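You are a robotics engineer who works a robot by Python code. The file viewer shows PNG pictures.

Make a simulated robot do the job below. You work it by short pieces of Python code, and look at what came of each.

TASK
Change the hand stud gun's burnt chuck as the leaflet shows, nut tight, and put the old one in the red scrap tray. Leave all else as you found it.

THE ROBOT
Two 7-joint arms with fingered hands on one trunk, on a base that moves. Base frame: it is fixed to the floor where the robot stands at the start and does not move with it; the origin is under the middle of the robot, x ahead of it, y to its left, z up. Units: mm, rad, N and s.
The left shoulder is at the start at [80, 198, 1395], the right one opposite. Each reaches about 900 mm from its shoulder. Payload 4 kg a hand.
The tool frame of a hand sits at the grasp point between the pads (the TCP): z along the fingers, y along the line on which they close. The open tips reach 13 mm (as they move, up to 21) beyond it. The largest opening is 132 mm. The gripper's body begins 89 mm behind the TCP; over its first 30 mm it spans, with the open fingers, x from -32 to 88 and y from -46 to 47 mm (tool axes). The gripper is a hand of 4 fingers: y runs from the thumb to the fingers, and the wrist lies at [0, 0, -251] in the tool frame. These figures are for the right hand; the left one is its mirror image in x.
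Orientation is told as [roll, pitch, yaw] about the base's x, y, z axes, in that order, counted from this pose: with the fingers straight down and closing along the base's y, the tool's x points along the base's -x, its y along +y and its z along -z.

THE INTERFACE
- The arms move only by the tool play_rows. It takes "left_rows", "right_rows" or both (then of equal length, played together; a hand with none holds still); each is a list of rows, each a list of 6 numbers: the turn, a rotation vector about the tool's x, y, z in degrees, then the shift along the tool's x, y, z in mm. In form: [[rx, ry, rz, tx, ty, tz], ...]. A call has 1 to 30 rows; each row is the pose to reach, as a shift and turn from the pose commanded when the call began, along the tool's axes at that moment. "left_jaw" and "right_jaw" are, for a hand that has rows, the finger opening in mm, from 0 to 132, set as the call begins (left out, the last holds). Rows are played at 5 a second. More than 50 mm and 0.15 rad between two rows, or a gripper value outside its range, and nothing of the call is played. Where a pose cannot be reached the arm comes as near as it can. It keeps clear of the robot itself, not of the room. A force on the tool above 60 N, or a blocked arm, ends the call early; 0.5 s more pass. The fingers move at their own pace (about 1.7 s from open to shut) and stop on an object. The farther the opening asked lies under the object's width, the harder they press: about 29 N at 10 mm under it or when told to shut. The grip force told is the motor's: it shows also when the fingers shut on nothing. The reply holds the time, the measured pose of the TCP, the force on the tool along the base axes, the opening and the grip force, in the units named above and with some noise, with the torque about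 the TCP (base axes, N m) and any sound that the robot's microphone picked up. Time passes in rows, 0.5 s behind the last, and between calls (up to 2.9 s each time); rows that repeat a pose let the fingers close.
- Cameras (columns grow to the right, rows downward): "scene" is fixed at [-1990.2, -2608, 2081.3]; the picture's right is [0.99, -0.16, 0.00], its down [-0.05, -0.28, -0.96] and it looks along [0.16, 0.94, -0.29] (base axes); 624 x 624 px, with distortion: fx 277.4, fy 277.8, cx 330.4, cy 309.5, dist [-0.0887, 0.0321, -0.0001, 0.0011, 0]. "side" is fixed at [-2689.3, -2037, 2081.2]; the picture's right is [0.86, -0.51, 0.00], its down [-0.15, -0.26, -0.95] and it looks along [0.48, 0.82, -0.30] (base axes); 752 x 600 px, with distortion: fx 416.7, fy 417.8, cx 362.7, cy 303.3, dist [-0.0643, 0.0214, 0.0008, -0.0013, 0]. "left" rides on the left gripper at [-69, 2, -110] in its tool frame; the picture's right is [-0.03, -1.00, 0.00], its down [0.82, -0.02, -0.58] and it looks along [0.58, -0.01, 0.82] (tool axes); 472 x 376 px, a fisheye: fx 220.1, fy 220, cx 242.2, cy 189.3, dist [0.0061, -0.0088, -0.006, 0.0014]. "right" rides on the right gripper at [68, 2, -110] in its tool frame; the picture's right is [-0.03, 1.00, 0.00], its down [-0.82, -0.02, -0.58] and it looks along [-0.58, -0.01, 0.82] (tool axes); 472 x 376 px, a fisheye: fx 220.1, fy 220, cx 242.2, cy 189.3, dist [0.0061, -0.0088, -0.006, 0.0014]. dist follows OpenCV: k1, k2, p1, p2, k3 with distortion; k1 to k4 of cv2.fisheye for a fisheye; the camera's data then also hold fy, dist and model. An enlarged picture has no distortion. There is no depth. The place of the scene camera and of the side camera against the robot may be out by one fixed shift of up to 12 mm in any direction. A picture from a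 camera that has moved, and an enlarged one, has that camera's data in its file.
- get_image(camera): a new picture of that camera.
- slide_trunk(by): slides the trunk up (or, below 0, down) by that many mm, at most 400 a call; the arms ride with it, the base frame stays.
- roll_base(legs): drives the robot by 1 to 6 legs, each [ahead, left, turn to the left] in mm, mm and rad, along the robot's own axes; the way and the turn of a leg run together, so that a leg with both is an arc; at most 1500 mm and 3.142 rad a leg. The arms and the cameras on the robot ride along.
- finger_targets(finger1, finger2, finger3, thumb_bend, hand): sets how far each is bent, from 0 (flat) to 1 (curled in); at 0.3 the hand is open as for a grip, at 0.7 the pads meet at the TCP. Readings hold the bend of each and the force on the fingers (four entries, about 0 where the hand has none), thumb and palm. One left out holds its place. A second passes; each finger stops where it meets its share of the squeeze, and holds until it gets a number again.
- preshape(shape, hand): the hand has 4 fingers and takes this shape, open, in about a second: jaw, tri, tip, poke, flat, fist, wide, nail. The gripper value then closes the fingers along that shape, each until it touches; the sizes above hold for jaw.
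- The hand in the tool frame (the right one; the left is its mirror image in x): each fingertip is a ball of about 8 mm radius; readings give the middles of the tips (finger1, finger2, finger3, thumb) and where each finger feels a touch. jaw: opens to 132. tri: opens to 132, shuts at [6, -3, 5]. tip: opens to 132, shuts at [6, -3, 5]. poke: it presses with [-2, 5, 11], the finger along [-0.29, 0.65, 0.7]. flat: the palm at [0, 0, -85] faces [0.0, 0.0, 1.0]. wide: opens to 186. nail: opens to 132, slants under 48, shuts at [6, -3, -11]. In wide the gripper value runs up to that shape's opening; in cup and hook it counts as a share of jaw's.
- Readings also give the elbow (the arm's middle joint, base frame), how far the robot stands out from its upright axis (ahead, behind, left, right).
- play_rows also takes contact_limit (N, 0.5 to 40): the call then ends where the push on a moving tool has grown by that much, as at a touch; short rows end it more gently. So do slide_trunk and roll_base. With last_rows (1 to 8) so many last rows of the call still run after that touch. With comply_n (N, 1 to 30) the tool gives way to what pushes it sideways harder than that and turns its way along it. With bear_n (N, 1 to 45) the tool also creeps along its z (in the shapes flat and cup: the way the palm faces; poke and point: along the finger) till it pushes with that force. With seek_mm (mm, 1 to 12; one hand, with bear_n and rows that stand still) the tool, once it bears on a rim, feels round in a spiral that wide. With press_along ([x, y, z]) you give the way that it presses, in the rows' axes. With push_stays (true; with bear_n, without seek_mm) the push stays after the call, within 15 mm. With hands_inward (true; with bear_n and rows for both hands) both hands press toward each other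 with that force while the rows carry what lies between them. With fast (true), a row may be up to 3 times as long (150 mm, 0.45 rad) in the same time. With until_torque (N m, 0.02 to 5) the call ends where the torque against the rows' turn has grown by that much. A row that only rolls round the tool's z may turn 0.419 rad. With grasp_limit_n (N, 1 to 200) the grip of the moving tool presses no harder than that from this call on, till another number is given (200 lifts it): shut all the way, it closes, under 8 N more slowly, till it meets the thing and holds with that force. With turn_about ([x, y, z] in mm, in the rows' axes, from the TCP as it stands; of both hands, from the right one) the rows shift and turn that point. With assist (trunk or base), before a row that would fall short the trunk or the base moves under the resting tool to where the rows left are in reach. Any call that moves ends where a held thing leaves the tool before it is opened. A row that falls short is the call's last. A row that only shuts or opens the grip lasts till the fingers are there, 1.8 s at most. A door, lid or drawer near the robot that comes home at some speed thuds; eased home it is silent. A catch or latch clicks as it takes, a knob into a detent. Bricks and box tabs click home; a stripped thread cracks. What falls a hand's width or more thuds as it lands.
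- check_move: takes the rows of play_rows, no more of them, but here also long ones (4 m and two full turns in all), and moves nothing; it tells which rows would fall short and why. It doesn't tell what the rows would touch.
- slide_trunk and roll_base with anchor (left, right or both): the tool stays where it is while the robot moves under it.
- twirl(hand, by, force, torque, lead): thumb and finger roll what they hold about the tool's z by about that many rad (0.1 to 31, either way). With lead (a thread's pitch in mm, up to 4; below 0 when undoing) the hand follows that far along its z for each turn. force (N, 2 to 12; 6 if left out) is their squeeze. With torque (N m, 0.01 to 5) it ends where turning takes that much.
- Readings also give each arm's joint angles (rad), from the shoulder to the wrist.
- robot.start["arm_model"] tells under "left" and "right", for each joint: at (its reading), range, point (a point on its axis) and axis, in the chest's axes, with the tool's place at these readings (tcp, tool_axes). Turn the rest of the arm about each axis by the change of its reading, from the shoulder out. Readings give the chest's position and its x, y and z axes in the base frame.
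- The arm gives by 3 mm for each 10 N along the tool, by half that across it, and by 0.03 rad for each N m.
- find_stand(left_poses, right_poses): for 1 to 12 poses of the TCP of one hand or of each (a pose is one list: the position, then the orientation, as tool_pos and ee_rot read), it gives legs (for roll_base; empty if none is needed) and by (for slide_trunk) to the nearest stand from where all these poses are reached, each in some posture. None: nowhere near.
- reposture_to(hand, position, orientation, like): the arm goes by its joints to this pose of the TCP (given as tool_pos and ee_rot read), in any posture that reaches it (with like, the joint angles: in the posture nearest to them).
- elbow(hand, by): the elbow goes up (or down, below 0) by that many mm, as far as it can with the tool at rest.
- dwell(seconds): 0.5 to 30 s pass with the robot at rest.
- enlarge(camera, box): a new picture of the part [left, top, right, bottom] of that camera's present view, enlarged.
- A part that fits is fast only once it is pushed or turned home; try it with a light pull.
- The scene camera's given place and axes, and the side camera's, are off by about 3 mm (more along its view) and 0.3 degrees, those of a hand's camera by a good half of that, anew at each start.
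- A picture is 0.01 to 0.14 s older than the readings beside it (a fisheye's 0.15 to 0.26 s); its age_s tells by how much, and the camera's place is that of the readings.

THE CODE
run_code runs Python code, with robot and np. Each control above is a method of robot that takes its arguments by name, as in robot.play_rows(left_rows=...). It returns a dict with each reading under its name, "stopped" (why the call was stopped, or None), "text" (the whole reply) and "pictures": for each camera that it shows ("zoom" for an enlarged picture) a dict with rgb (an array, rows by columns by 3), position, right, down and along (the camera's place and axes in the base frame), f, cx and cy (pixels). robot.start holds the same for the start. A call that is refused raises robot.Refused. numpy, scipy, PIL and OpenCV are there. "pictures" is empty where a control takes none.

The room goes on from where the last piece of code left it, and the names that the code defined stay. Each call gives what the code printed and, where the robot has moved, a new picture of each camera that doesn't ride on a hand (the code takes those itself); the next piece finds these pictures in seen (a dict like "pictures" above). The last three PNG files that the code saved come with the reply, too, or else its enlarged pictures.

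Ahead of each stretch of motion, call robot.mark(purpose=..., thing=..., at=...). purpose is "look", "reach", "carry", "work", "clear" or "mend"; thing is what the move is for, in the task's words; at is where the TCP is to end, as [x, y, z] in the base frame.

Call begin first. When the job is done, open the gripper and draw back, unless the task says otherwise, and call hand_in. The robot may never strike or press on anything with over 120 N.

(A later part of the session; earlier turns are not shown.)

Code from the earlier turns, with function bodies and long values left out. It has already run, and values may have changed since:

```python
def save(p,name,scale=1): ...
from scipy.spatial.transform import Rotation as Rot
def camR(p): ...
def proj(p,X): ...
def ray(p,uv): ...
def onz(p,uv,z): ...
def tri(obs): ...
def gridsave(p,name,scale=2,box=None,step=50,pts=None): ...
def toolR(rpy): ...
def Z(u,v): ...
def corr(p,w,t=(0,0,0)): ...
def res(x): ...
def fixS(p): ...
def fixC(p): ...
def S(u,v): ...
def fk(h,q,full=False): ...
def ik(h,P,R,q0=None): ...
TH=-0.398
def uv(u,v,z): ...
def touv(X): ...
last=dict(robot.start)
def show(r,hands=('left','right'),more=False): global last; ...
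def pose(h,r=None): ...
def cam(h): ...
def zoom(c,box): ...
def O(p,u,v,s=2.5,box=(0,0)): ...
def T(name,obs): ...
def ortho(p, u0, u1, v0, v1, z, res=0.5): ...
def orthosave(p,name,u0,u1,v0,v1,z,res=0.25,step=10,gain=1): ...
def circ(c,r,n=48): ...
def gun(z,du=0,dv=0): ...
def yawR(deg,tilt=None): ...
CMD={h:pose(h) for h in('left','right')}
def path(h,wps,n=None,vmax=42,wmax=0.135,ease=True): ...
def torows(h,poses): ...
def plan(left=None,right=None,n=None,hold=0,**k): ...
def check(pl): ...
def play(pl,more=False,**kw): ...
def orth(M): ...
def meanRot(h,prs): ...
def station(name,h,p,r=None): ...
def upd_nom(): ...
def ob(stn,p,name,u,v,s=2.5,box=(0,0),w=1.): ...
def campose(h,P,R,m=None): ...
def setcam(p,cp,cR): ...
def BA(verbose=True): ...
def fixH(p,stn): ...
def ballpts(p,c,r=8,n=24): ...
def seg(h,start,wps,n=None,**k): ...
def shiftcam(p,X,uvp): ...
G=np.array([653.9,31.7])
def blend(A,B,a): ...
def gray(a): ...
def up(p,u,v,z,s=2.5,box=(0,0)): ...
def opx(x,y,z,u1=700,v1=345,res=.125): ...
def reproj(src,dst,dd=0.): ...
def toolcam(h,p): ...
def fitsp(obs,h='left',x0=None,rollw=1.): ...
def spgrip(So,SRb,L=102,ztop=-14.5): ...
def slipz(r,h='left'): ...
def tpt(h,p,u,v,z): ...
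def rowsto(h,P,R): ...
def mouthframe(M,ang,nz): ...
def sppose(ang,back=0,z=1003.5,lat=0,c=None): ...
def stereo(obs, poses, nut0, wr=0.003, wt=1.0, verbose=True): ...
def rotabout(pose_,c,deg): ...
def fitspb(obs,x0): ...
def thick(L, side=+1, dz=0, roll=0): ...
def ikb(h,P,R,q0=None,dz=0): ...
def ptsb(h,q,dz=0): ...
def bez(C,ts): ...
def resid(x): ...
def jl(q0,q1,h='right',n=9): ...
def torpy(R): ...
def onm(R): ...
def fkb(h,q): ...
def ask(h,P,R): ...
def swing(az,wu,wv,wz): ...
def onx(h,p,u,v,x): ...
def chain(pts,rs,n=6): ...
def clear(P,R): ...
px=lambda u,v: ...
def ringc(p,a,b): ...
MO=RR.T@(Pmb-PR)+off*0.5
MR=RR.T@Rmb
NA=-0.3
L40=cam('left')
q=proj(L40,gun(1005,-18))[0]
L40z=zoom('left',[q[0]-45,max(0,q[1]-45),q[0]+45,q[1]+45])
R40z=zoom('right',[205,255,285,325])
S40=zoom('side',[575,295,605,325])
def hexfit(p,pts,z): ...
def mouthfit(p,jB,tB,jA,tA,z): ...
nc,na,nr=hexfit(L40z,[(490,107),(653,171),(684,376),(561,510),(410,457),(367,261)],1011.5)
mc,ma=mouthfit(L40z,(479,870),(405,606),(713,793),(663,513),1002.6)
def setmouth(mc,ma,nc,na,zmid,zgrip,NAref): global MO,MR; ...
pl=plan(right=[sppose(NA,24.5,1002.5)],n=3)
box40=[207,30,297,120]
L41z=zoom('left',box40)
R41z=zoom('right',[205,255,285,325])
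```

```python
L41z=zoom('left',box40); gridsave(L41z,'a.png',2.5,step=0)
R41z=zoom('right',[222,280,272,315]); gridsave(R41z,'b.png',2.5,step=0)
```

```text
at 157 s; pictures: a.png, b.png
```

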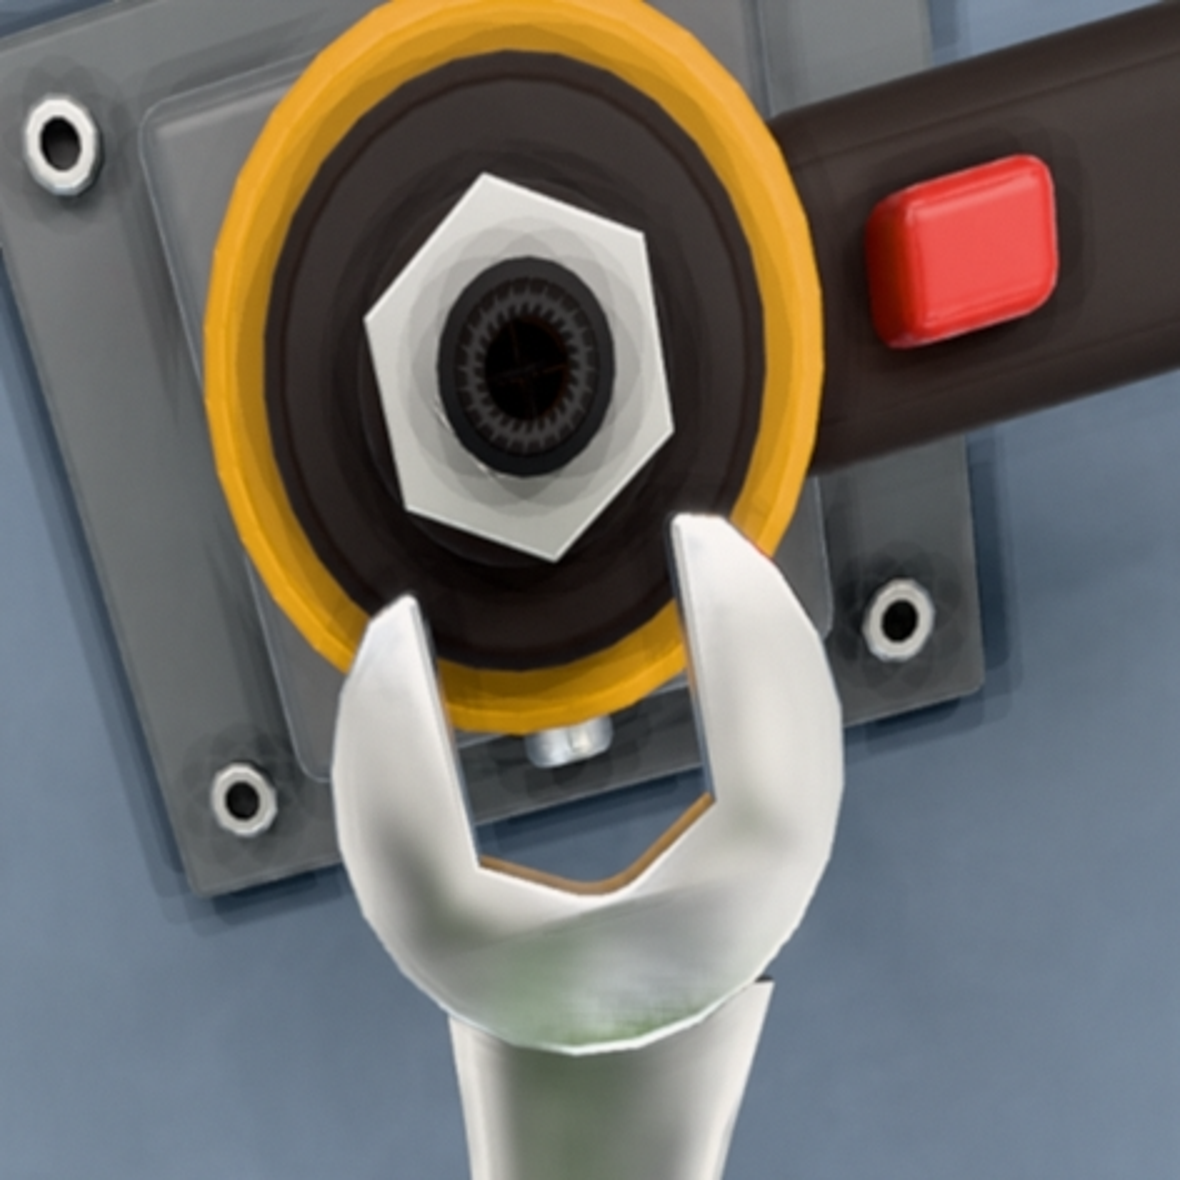

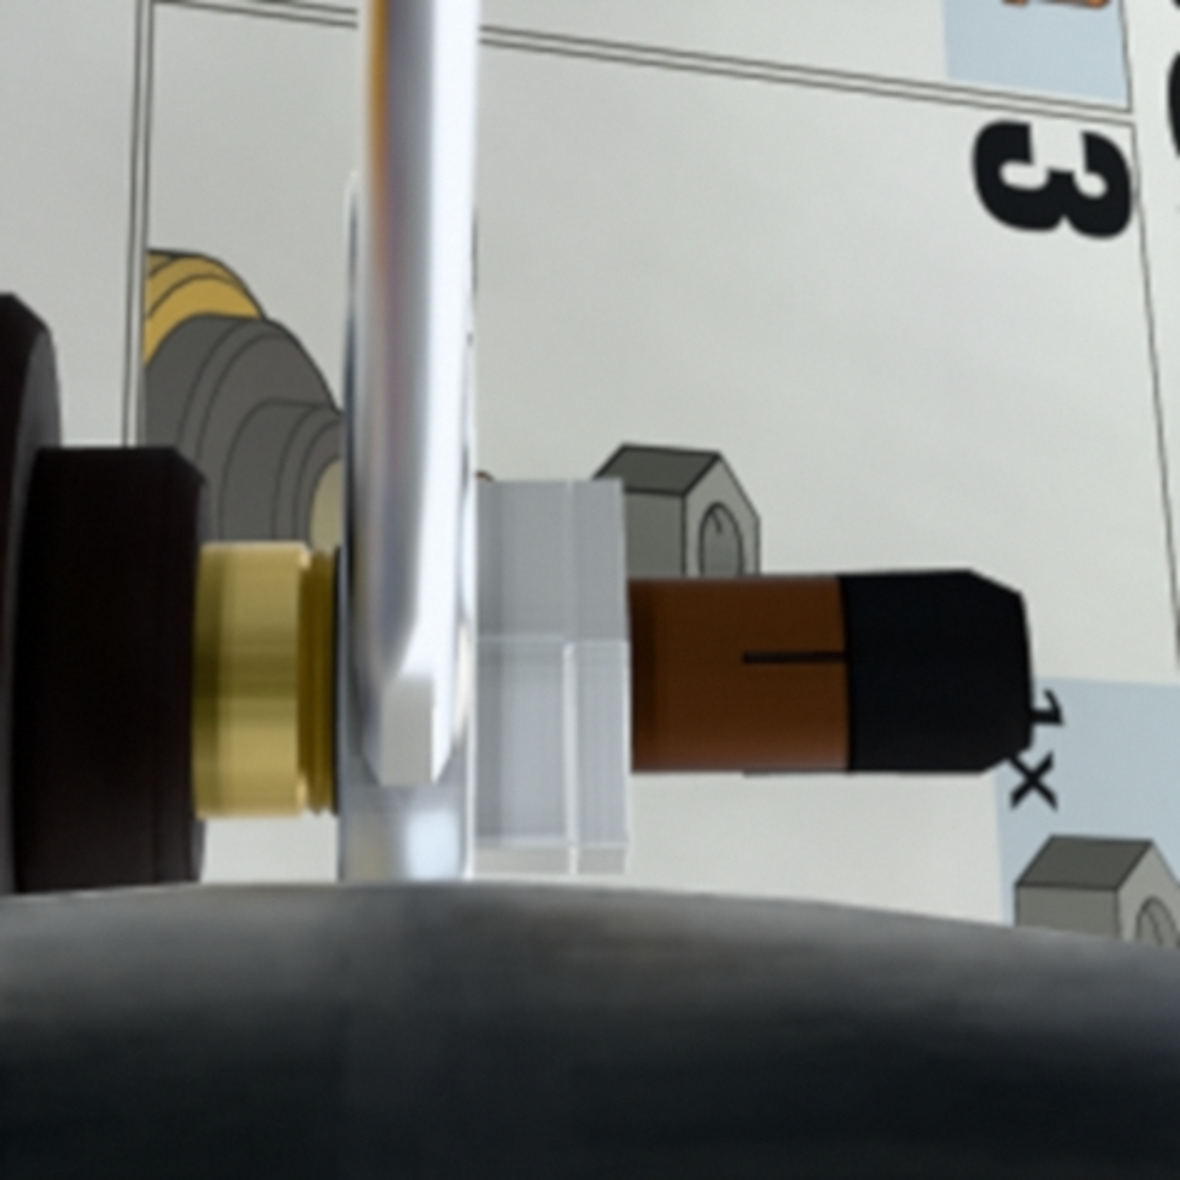

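```python
nc,na,nr=hexfit(L41z,[(484,173),(643,235),(673,432),(555,561),(405,509),(364,320)],1011.5); print(nc,na,nr)
mc,ma=mouthfit(L41z,(481,866),(414,598),(715,799),(674,517),1003.1); print(mc,ma)
setmouth(mc,ma,nc,na,999.5,1002.6,NA)
print([touv(x) for x in (CMD['right'][0],sppose(NA,22,1002.2)[0])])
```

```text
[655.4   31.08] -0.9162042153465921 11.039545640135126
angles 0.9977556056902557 -1.4408935785614718 0.2742363613234886 gap 19.218274343405273 tipgap 20.037024956449894 tips mid [644.36  31.92]
[630.59  31.99] -0.05630053718257585
MO [-178.16   -8.04   12.46]
[[-0.95  0.31 -0.04]
 [-0.04  0.01  1.  ]
 [ 0.31  0.95  0.01]]
[array([ 455.29,   74.1 , 1002.87]), array([ 458.72,   76.18, 1002.49])]
at 157 s; pictures: none, as the robot has not moved
```

```python
ps=[sppose(NA,b,1002.2) for b in(23.5,22,20,18,15,12,9,6,3.5,1.5,0,-1,-2)]
robot.mark(purpose='work',thing='spanner onto the chuck nut',at=[float(x) for x in ps[-3][0]])
r=play({'right':ps},more=True,contact_limit=8)
L42z=zoom('left',box40); gridsave(L42z,'a.png',2.5,step=0)
R42z=zoom('right',[215,262,275,315]); gridsave(R42z,'b.png',2,step=0)
```

```text
t 160.1 stopped: None
right pos [471.9, -116.2, 1001.7] uv [ 480.05   75.78 1001.7 ] rot [1.577, -0.037, -0.719] F [-6.1, 3.2, -0.5] M [0.05, 0.09, -0.04] open 3.8 grip 28.9
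   q [-0.147, -0.78, 0.628, 1.429, 2.096, -1.325, -1.566] tips [[17.9, 9.8, 3.6], [-18.6, 6.9, 4.0], [-18.5, -8.3, 4.2], [17.8, -8.1, 5.1]] ff [28.0, 24.9, 28.9, 0.0, 27.4, 0.0] bend [0.69, 0.71, 0.7, 0.69]
  | right_touch: [[19.8, 6.4, 3.3], [-17.6, 2.0, 3.8], [-19.4, -2.3, 4.3], [20.0, -4.8, 3.5]]
   err [-2.67 -0.28 -0.79] [ 0.19  0.29 -0.01]
at 160 s; pictures: scene, side, a.png, b.png
```

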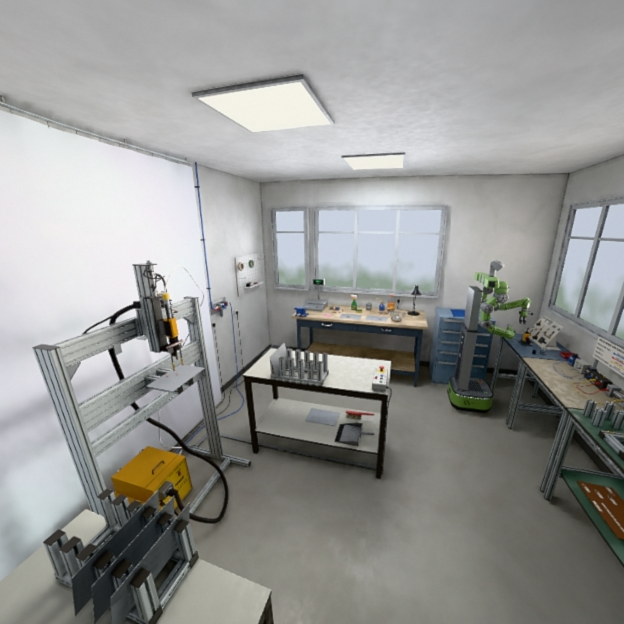

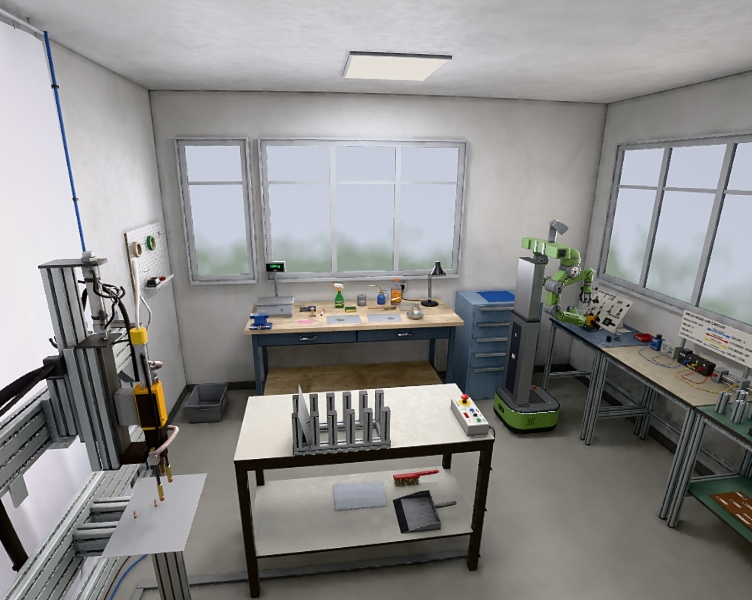

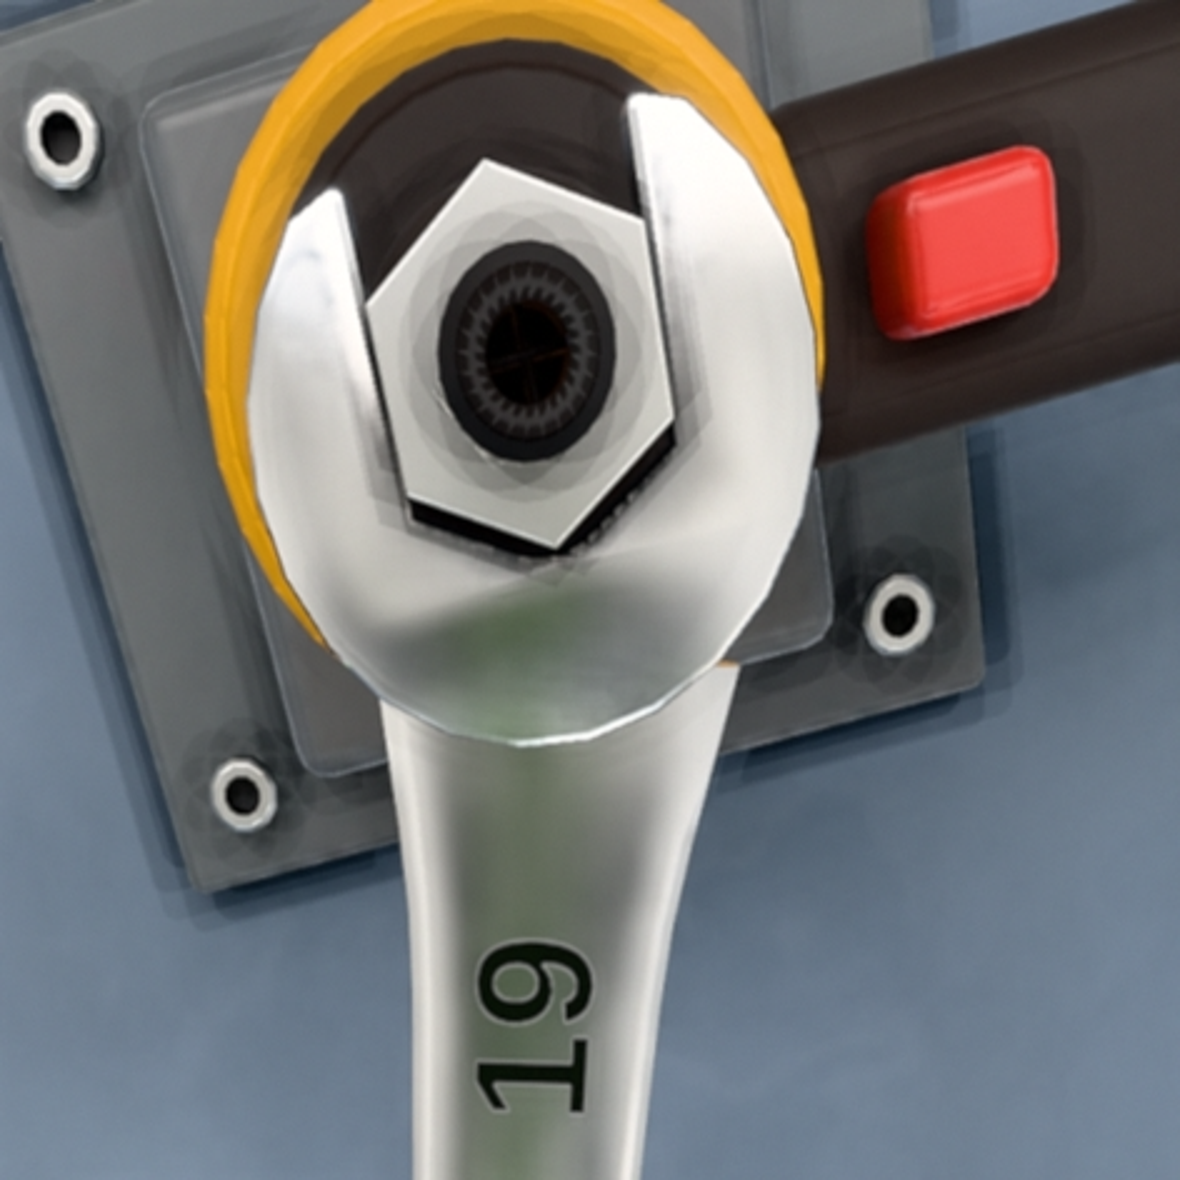

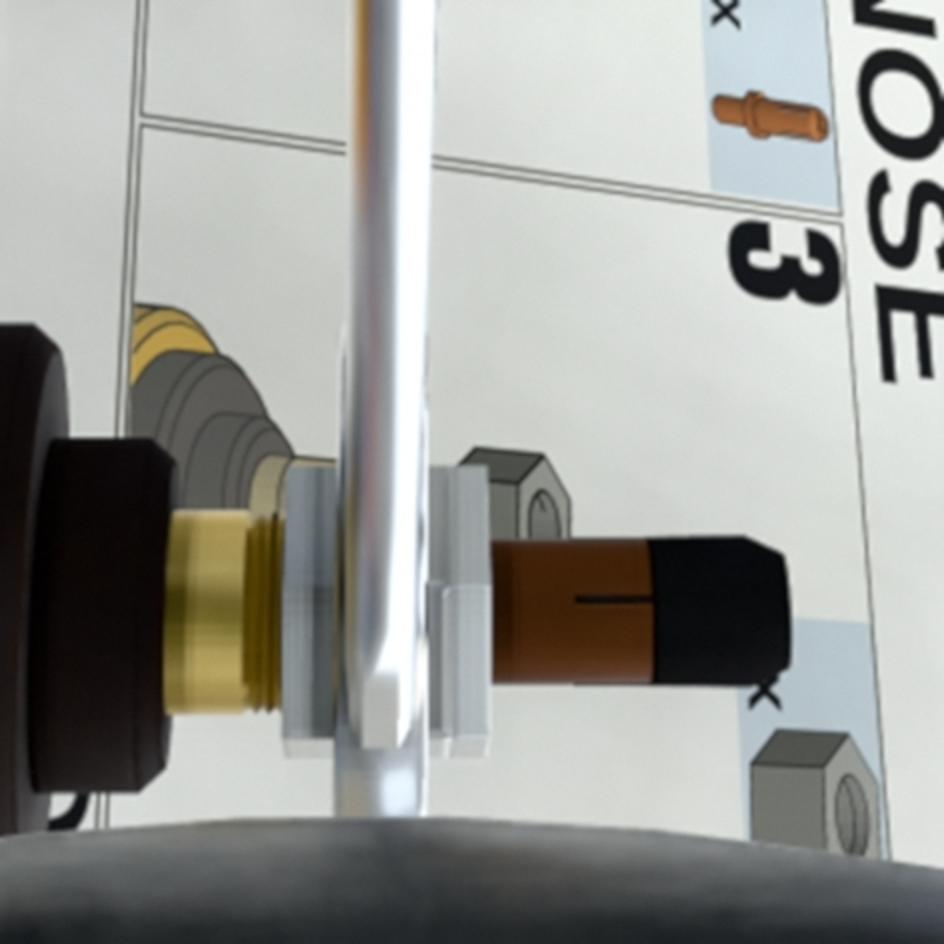

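```python
PS0=CMD['right']; PR,RR=pose('right'); GC=PS0[0]+PS0[1]@(MO-MR[:,0]*0.9); print(touv(GC),touv(PR+RR@(MO+MR[:,0]*1.1)))
check({'right':[rotabout(PS0,GC,a) for a in range(4,41,4)]})
def tq(r,h='right'):
    P=np.array(r[h+'_tool_pos']); F=np.array(r[h+'_ft_force']); M=np.array(r[h+'_moment']); R=toolR(r[h+'_ee_rot'])
    return (np.cross((P-gun(P[2]))/1000,F)+M)[2], R.T@F
def turn(a0,a1,n,hold=0,**k):
    ps=[rotabout(PS0,GC,a) for a in np.linspace(a0,a1,n+1)[1:]]; ps+=[ps[-1]]*hold
    r=robot.play_rows(right_rows=[[float(x) for x in row] for row in torows('right',ps)],**k)
    global last; last=r
    CMD['right']=pose('right',r) if r['stopped'] else ps[-1]
    T,Ft=tq(r); print('a',a1,'T %.2f'%T,'Ftool',Ft,'M',r['right_moment'],'yaw %.1f'%(np.degrees(Rot.from_matrix(pose('right',r)[1]@PS0[1].T).as_rotvec()[2])),'ff',r['right_finger forces'],r['stopped'],[l for l in r['text'].split('\n') if 'sound' in l or 'hear' in l])
    return r,T
robot.mark(purpose='work',thing='loosen the chuck nut with the spanner',at=[float(x) for x in rotabout(PS0,GC,25)[0]])
a=0; Tl=[]
r,T=turn(0,3,3); a=3; Tl.append(T)
while a<12 and not r['stopped'] and abs(T)<4.5:
    r,T=turn(a,a+1,1); a+=1; Tl.append(T)
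    if abs(T)<0.7*max(np.abs(Tl)) and max(np.abs(Tl))>0.8: break
L43z=zoom('left',box40); gridsave(L43z,'a.png',2,step=0)
R43z=zoom('right',[175,115,305,265]); gridsave(R43z,'b.png',2.5,step=0); print(r['right_touch'])
```

```text
[ 655.     31.69 1002.2 ] [ 654.32   31.38 1000.33]
10 rows: right hand would fall short: row 9, 10 (row 9: joint 6 at its end (1 is at the shoulder); short by 6.0 mm and 0.035 rad; the last pose is in reach with the trunk moved by -250.0 mm; with assist the robot looks for a place from which the rows are in reach)
right fingertips at the last pose, as now bent (base frame): [[420.0, -229.0, 1012.0], [456.0, -230.0, 1010.0], [457.0, -229.0, 995.0], [421.0, -229.0, 994.0]]
a 3 T -0.12 Ftool [ 6.06  0.65 -0.84] M [0.12, 0.14, -0.2] yaw 3.0 ff [28.6, 24.8, 30.4, 0.1, 27.2, 0.0] None []
a 4 T -0.51 Ftool [6.29 0.4  1.47] M [0.11, 0.16, -0.17] yaw 3.7 ff [28.0, 24.7, 30.0, 0.0, 27.1, 0.1] None []
a 5 T -0.61 Ftool [4.65 0.36 2.28] M [0.06, 0.11, -0.14] yaw 4.7 ff [27.9, 25.0, 29.6, 0.0, 27.6, 0.0] None []
a 6 T -0.56 Ftool [ 4.79 -0.33  1.87] M [0.08, 0.15, -0.17] yaw 5.6 ff [28.1, 24.8, 30.4, 0.0, 25.5, 0.1] None []
a 7 T -0.48 Ftool [6.28 0.26 1.03] M [0.09, 0.17, -0.22] yaw 6.7 ff [28.0, 25.6, 31.5, 0.0, 26.2, 0.1] None []
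a 8 T -0.56 Ftool [ 4.5  -0.14  1.69] M [0.11, 0.13, -0.2] yaw 7.5 ff [28.1, 26.0, 31.4, 0.0, 25.8, 0.0] None []
a 9 T -0.70 Ftool [4.15 0.33 2.45] M [0.11, 0.2, -0.21] yaw 8.8 ff [28.3, 26.0, 31.7, 0.0, 25.4, 0.0] None []
a 10 T -0.47 Ftool [4.1  0.34 0.78] M [0.1, 0.16, -0.28] yaw 9.8 ff [28.5, 26.4, 31.0, 0.1, 25.5, 0.1] None []
a 11 T -0.36 Ftool [3.83 0.22 0.98] M [0.09, 0.19, -0.14] yaw 10.5 ff [29.4, 25.8, 31.6, 0.0, 24.3, 0.0] None []
a 12 T -0.36 Ftool [3.34 0.22 0.64] M [0.07, 0.15, -0.2] yaw 11.7 ff [29.4, 26.7, 31.8, 0.0, 23.1, 0.1] None []
[[20.5, 6.5, 3.2], [-18.4, 1.3, 4.6], [-19.8, -3.8, 3.9], [20.7, -5.6, 2.7]]
at 167 s; pictures: scene, side, a.png, b.png
```

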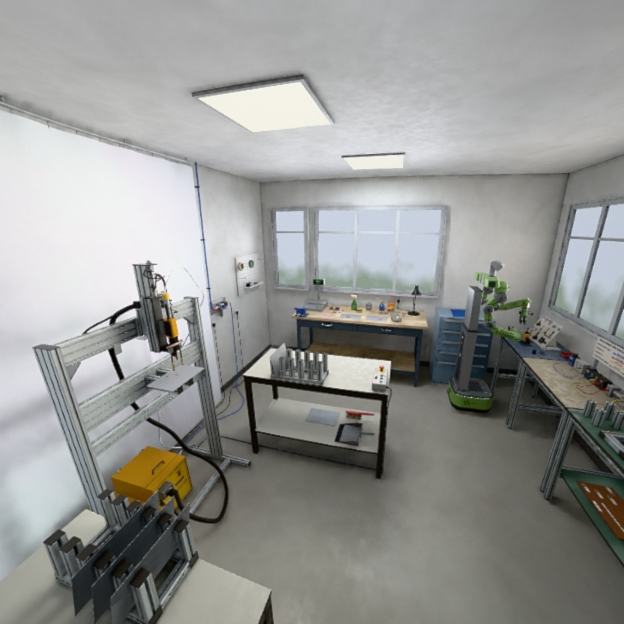

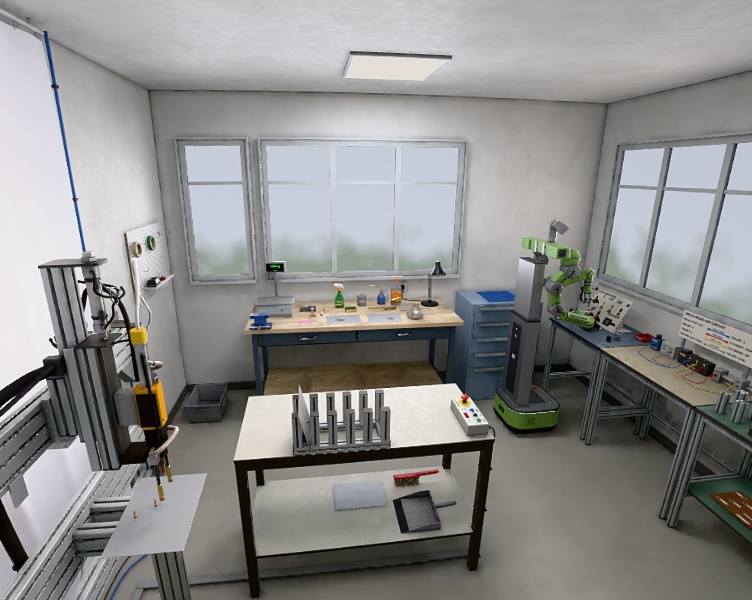

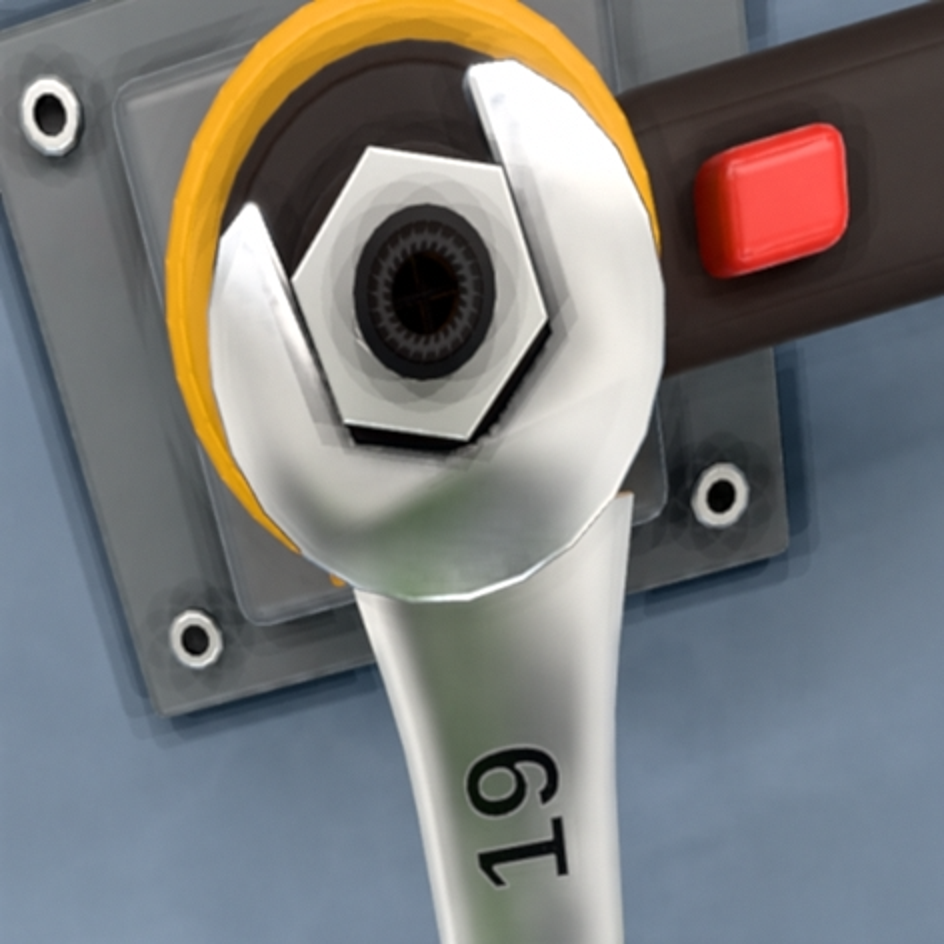

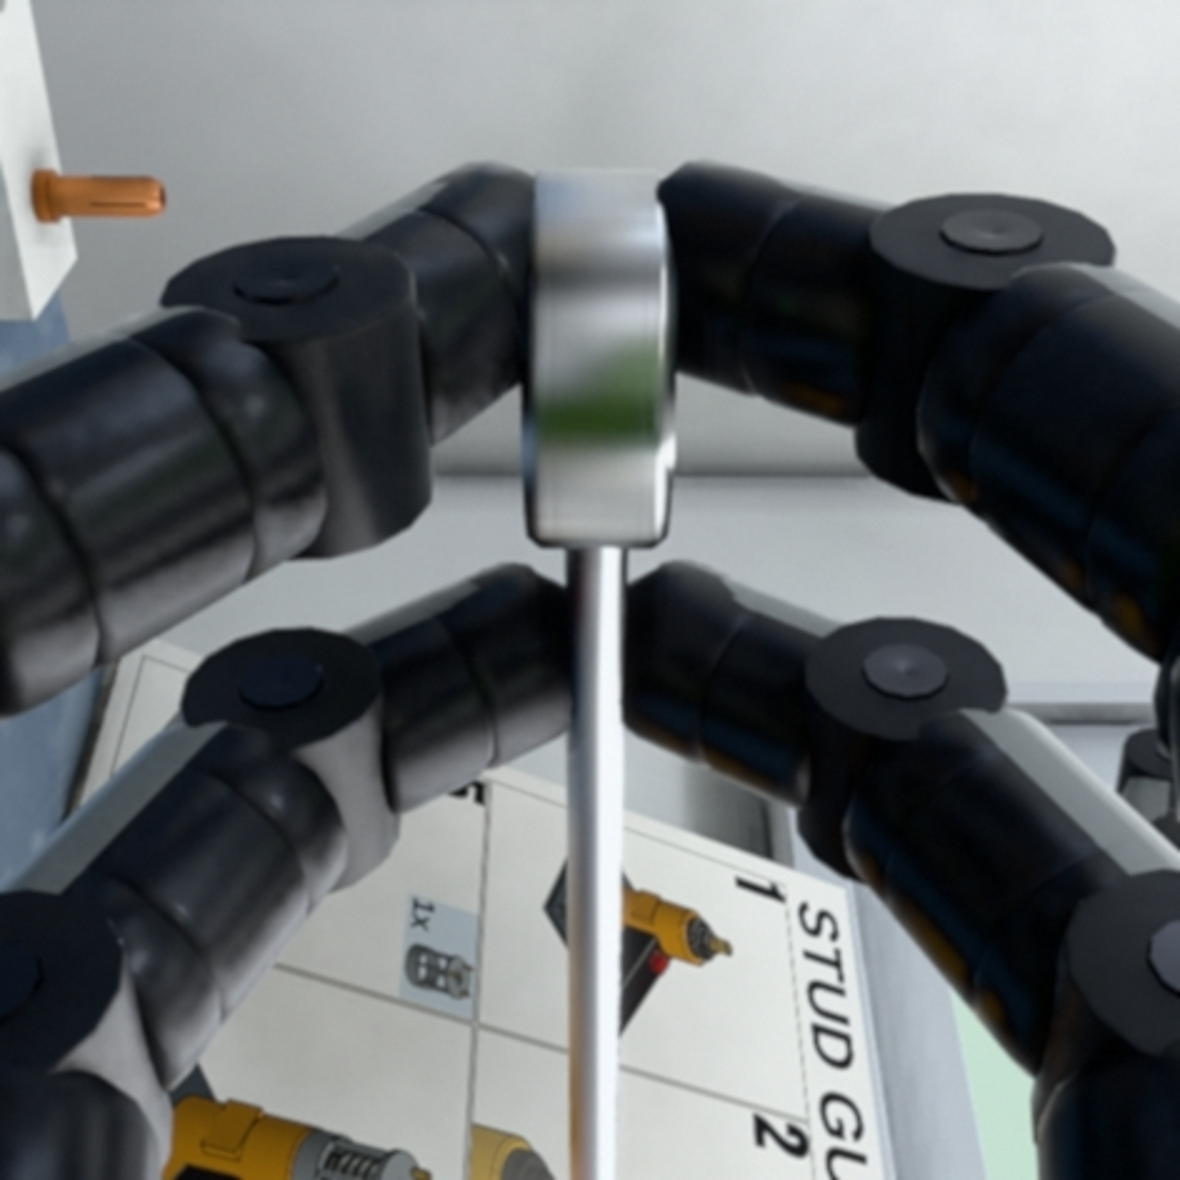

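```python
r,T=turn(12,30,6,hold=0)
L44z=zoom('left',box40); gridsave(L44z,'a.png',2,step=0)
R44z=zoom('right',[175,115,305,265]); gridsave(R44z,'b.png',2.5,step=0); print(r['right_touch'],r['right_fingertips'])
show(r,('right',),True)
```

```text
a 30 T -0.04 Ftool [ 1.23 -0.55 -0.56] M [0.03, 0.25, -0.12] yaw 29.6 ff [30.6, 25.5, 32.0, 0.1, 23.7, 0.0] None []
[[21.1, 6.2, 3.4], [-17.6, 1.3, 4.2], [-18.7, -4.4, 4.4], [20.7, -4.4, 3.5]] [[17.7, 8.1, 3.3], [-17.6, 5.9, 4.1], [-18.5, -8.3, 4.2], [18.2, -7.2, 3.5]]
t 168.9 stopped: None
right pos [439.7, -204.1, 1002.3] uv [ 484.44  -17.73 1002.3 ] rot [1.581, -0.036, -0.203] F [-1.3, -0.3, -0.6] M [0.03, 0.25, -0.12] open 3.2 grip 28.9
   q [0.244, -0.38, 0.695, 1.014, 2.576, -2.653, -0.763] tips [[17.7, 8.1, 3.3], [-17.6, 5.9, 4.1], [-18.5, -8.3, 4.2], [18.2, -7.2, 3.5]] ff [30.6, 25.5, 32.0, 0.1, 23.7, 0.0] bend [0.7, 0.71, 0.7, 0.69]
  | right_touch: [[21.1, 6.2, 3.4], [-17.6, 1.3, 4.2], [-18.7, -4.4, 4.4], [20.7, -4.4, 3.5]]
at 169 s; pictures: scene, side, a.png, b.png
```

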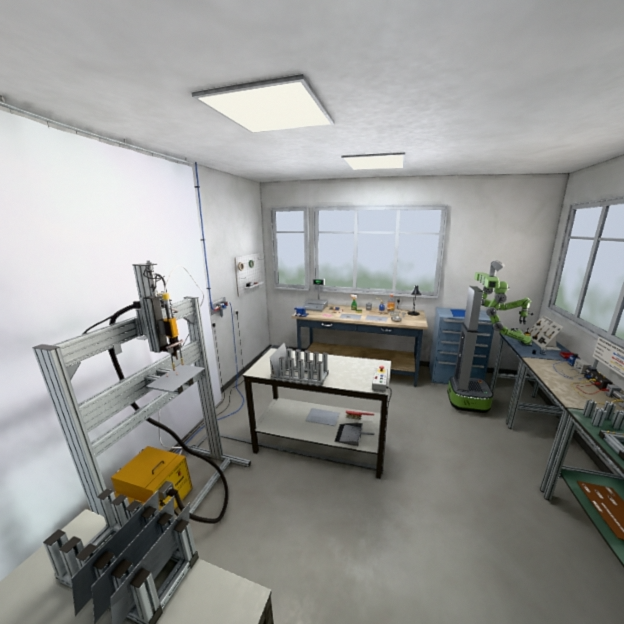

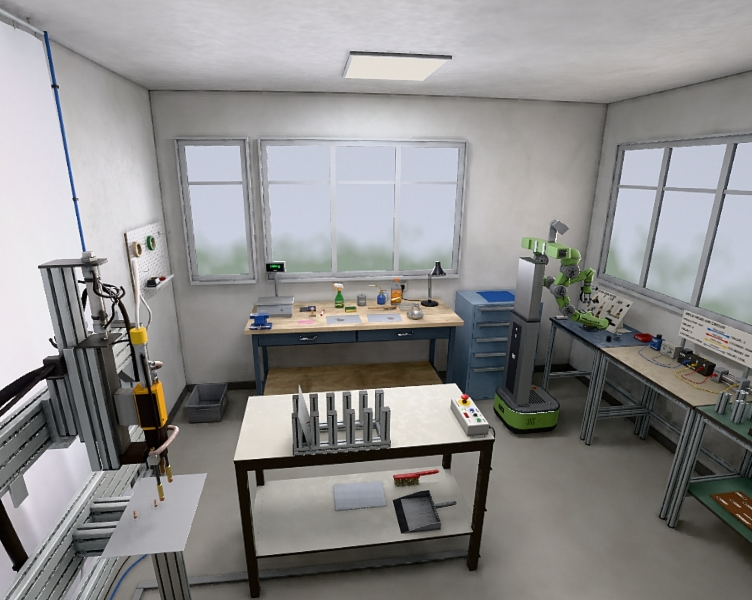

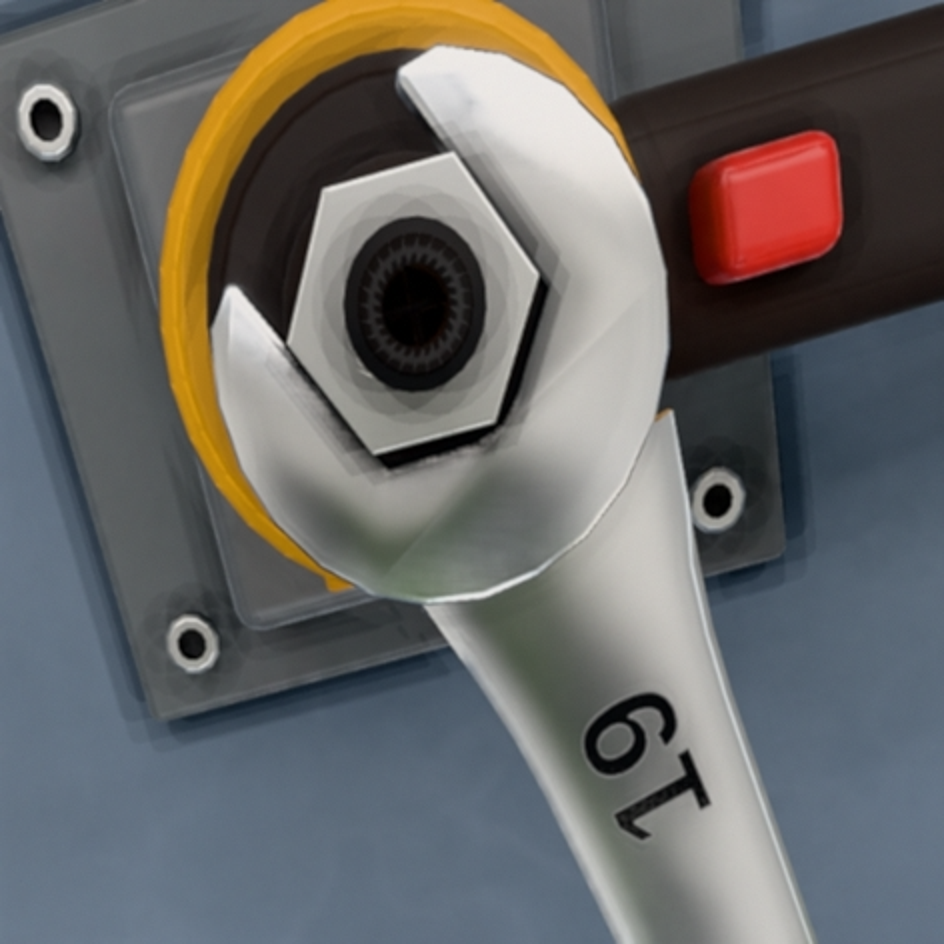

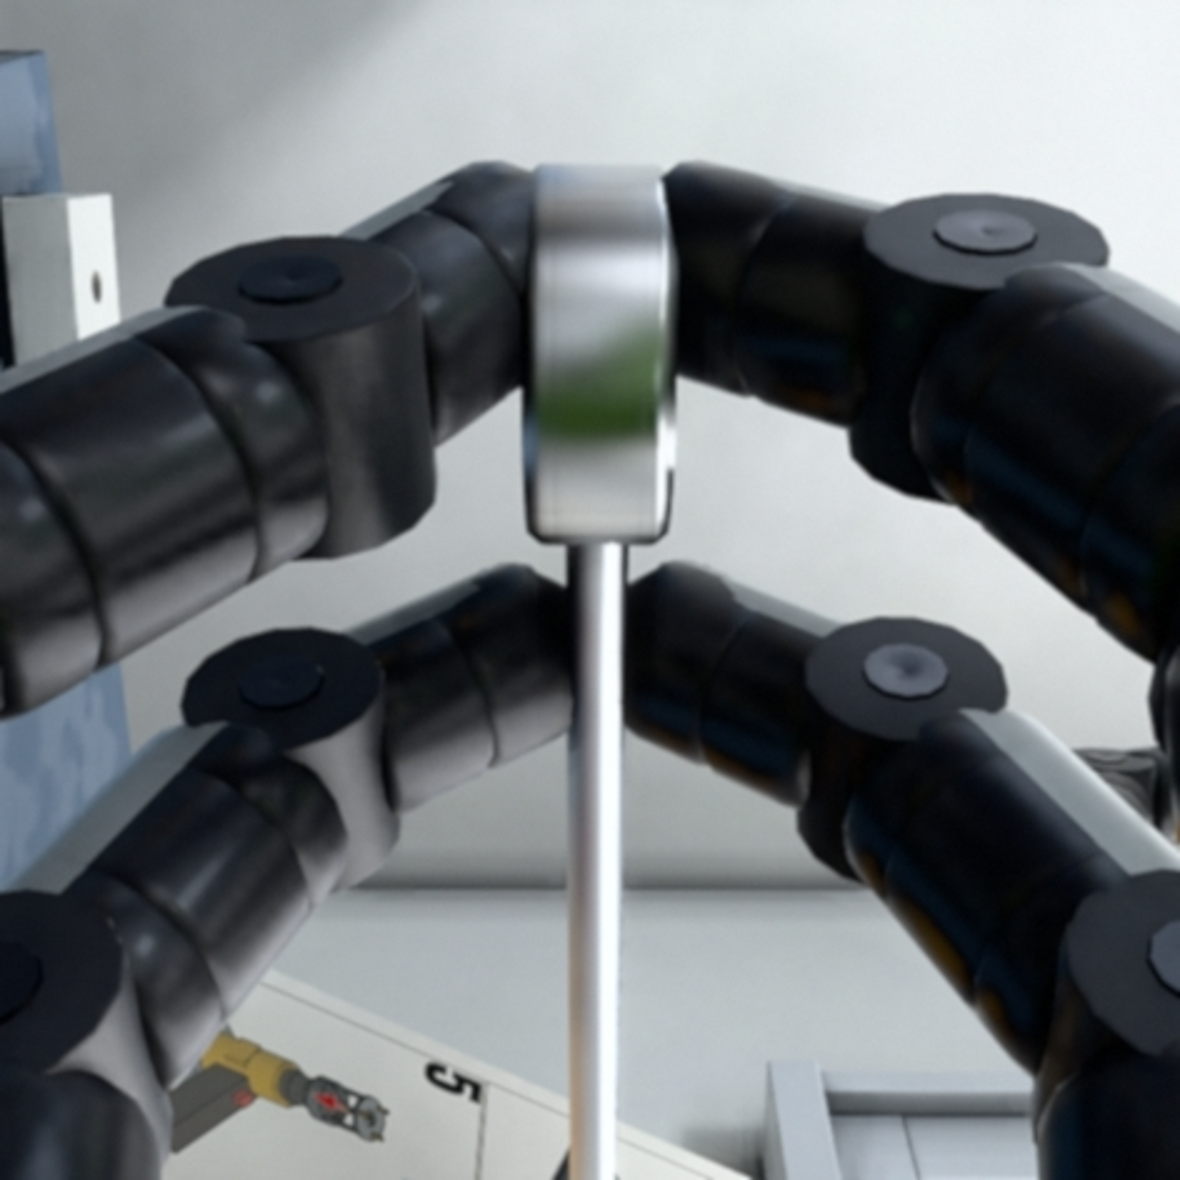

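```python
Lk=campose('left',*pose('left'))
for a in((195,895),(985,690)): print('plate',touv(onz(setcam(L41z,*Lk),px(*a),846)))
PC,RC=CMD['right']; MO=MO+np.array([1.8,0,0]); dm=RC@MR[:,0]
def parkpose(phi,vm,z,Ledge=106,pitch=0.):
    d=np.array([np.cos(np.radians(phi)),np.sin(np.radians(phi))]); um=489+Ledge*d[0]
    Rm=Rot.from_euler('z',TH+np.radians(phi)).as_matrix()@Rot.from_euler('y',np.radians(pitch)).as_matrix()@Rot.from_euler('z',np.radians(14.5)).as_matrix(); R=Rm@MR.T
    return uv(um,vm,z)-R@MO,R
for phi,vm in((-15,110),(-15,60),(-15,-60),(-25,-60)):
    P,R=parkpose(phi,vm,844.5); print(phi,vm,touv(P),ask('right',P,R))
wp=[(PC-dm*14,RC),(PC-dm*30,RC),sppose(12,0,985,c=uv(596,45,985)),parkpose(-12,100,900),parkpose(-15,108,857)]
pl=plan(right=wp); check(pl)
for P,R in pl['right']: m=touv(P+R@MO); print(touv(P),m,round(float(np.hypot(m[0]-G[0],m[1]-G[1]))))
```

```text
plate [605.52  92.81 846.  ]
plate [603.25 -27.02 846.  ]
-15 110 [420.07 154.4  844.87] every row is in reach
-15 60 [420.07 104.4  844.87] every row is in reach
-15 -60 [420.07 -15.6  844.87] every row is in reach
-25 -60 [424.06  13.47 844.87] every row is in reach
10 rows: every row is in reach
right fingertips at the last pose, as now bent (base frame): [[435.0, -7.0, 864.0], [462.0, -31.0, 864.0], [462.0, -31.0, 850.0], [435.0, -7.0, 850.0]]
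[ 475.41  -20.71 1002.49] [ 645.82   27.1  1002.12] 9
[ 452.78  -29.76 1002.33] [ 624.35   13.66 1001.96] 35
[432.85  -3.12 998.  ] [608.32  20.01 997.63] 47
[421.5   32.11 990.84] [598.41  37.35 990.47] 56
[419.13  66.32 977.88] [595.77  55.36 977.51] 63
[419.16  95.3  953.79] [595.    75.28 953.42] 73
[419.21 119.56 924.87] [593.89  91.11 924.5 ] 84
[419.34 139.35 892.75] [592.38 102.22 892.39] 94
[419.86 149.71 866.42] [591.64 107.09 866.05] 98
[420.07 152.4  857.37] [591.39 108.   857.  ] 99
at 169 s; pictures: scene, side
```

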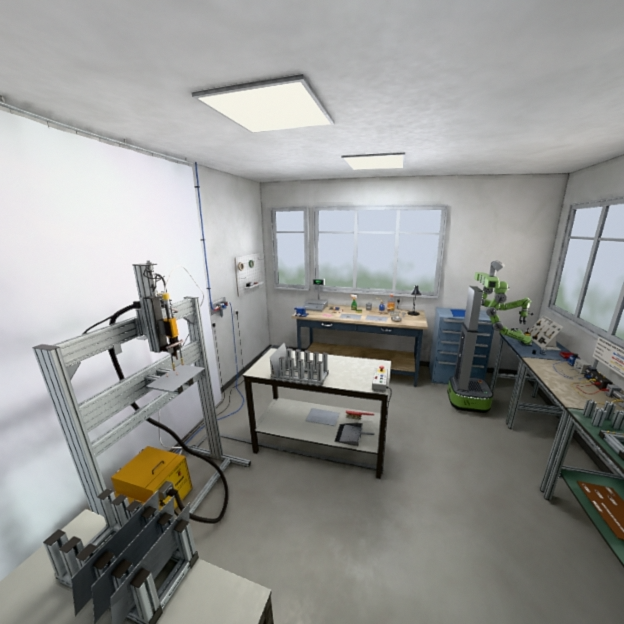

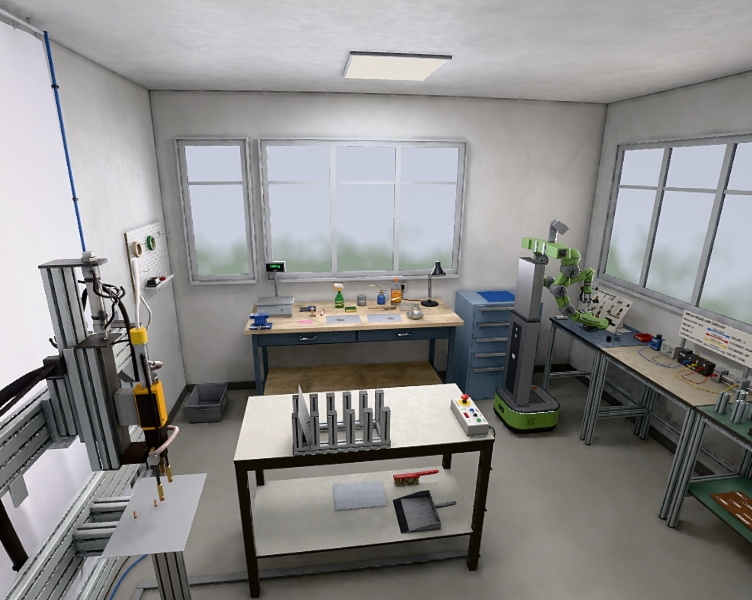

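```python
wp=[(PC-dm*14,RC),(PC-dm*30,RC),sppose(12,0,988,c=uv(596,50,988)),parkpose(-12,122,905),parkpose(-15,135,857)]
a_=[(PC-dm*s,RC) for s in(3,10,20)]
pl={'right':a_+seg('right',a_[-1],wp[1:],n=11)}; check(pl)
for P,R in pl['right']: m=touv(P+R@MO); print(touv(P),m,round(float(np.hypot(m[0]-G[0],m[1]-G[1]))))
robot.mark(purpose='carry',thing='spanner to the bench edge, out of the way',at=[float(x) for x in parkpose(-15,135,844)[0]])
r=play(pl,more=True)
L45=cam('left'); gridsave(L45,'a.png',2.5)
R45=cam('right'); gridsave(R45,'b.png',2.5)
```

```text
14 rows: right hand would fall short: row 6 (row 6: the arm would meet the robot's body; short by 10.0 mm and 0.035 rad; another posture of the arm reaches the last pose; with assist the robot looks for a place from which the rows are in reach)
right fingertips at the last pose, as now bent (base frame): [[445.0, 18.0, 865.0], [472.0, -6.0, 864.0], [473.0, -6.0, 850.0], [446.0, 17.0, 850.0]]
[ 481.01  -17.51 1002.49] [ 651.41   30.29 1002.12] 3
[ 474.93  -20.98 1002.49] [ 645.33   26.82 1002.12] 10
[ 466.24  -25.94 1002.49] [ 636.65   21.87 1002.12] 20
[ 459.14  -30.5  1002.49] [ 629.54   17.31 1002.12] 28
[ 443.5   -21.29 1001.36] [ 617.05   13.4  1000.99] 41
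[428.83   8.58 997.35] [604.88  26.72 996.98] 49
[420.57  40.79 991.93] [597.53  43.48 991.56] 58
[419.13  72.48 982.21] [595.8   61.95 981.84] 66
[419.15 101.09 964.44] [595.22  83.12 964.07] 78
[419.19 126.47 942.26] [594.4  101.53 941.89] 92
[419.24 148.85 917.06] [593.29 116.78 916.69] 104
[419.46 166.97 888.69] [592.13 128.18 888.32] 115
[419.91 176.72 865.36] [591.58 133.7  864.99] 120
[420.07 179.4  857.37] [591.39 135.   857.  ] 121
t 170.6 stopped: None
right pos [398.5, -168.4, 999.0] uv [432.62  -0.79 999.  ] rot [1.579, -0.041, -0.338] F [1.0, 0.2, 0.2] M [0.05, 0.14, -0.01] open 3.2 grip 29.3
   q [0.283, -0.642, 0.682, 1.264, 2.424, -2.442, -0.949] tips [[17.0, 7.9, 2.8], [-17.6, 5.9, 4.1], [-18.5, -8.3, 4.2], [18.2, -7.2, 3.5]] ff [29.0, 26.2, 30.6, 0.0, 24.8, 0.0] bend [0.71, 0.71, 0.7, 0.69]
  | right_touch: [[20.7, 4.7, 3.5], [-18.8, 2.1, 4.5], [-18.6, -4.2, 4.4], [20.8, -5.6, 3.2]]
   err [  12.55 -180.19  141.63] [ 0.12  0.06 22.03]
at 171 s; pictures: scene, side, a.png, b.png
```

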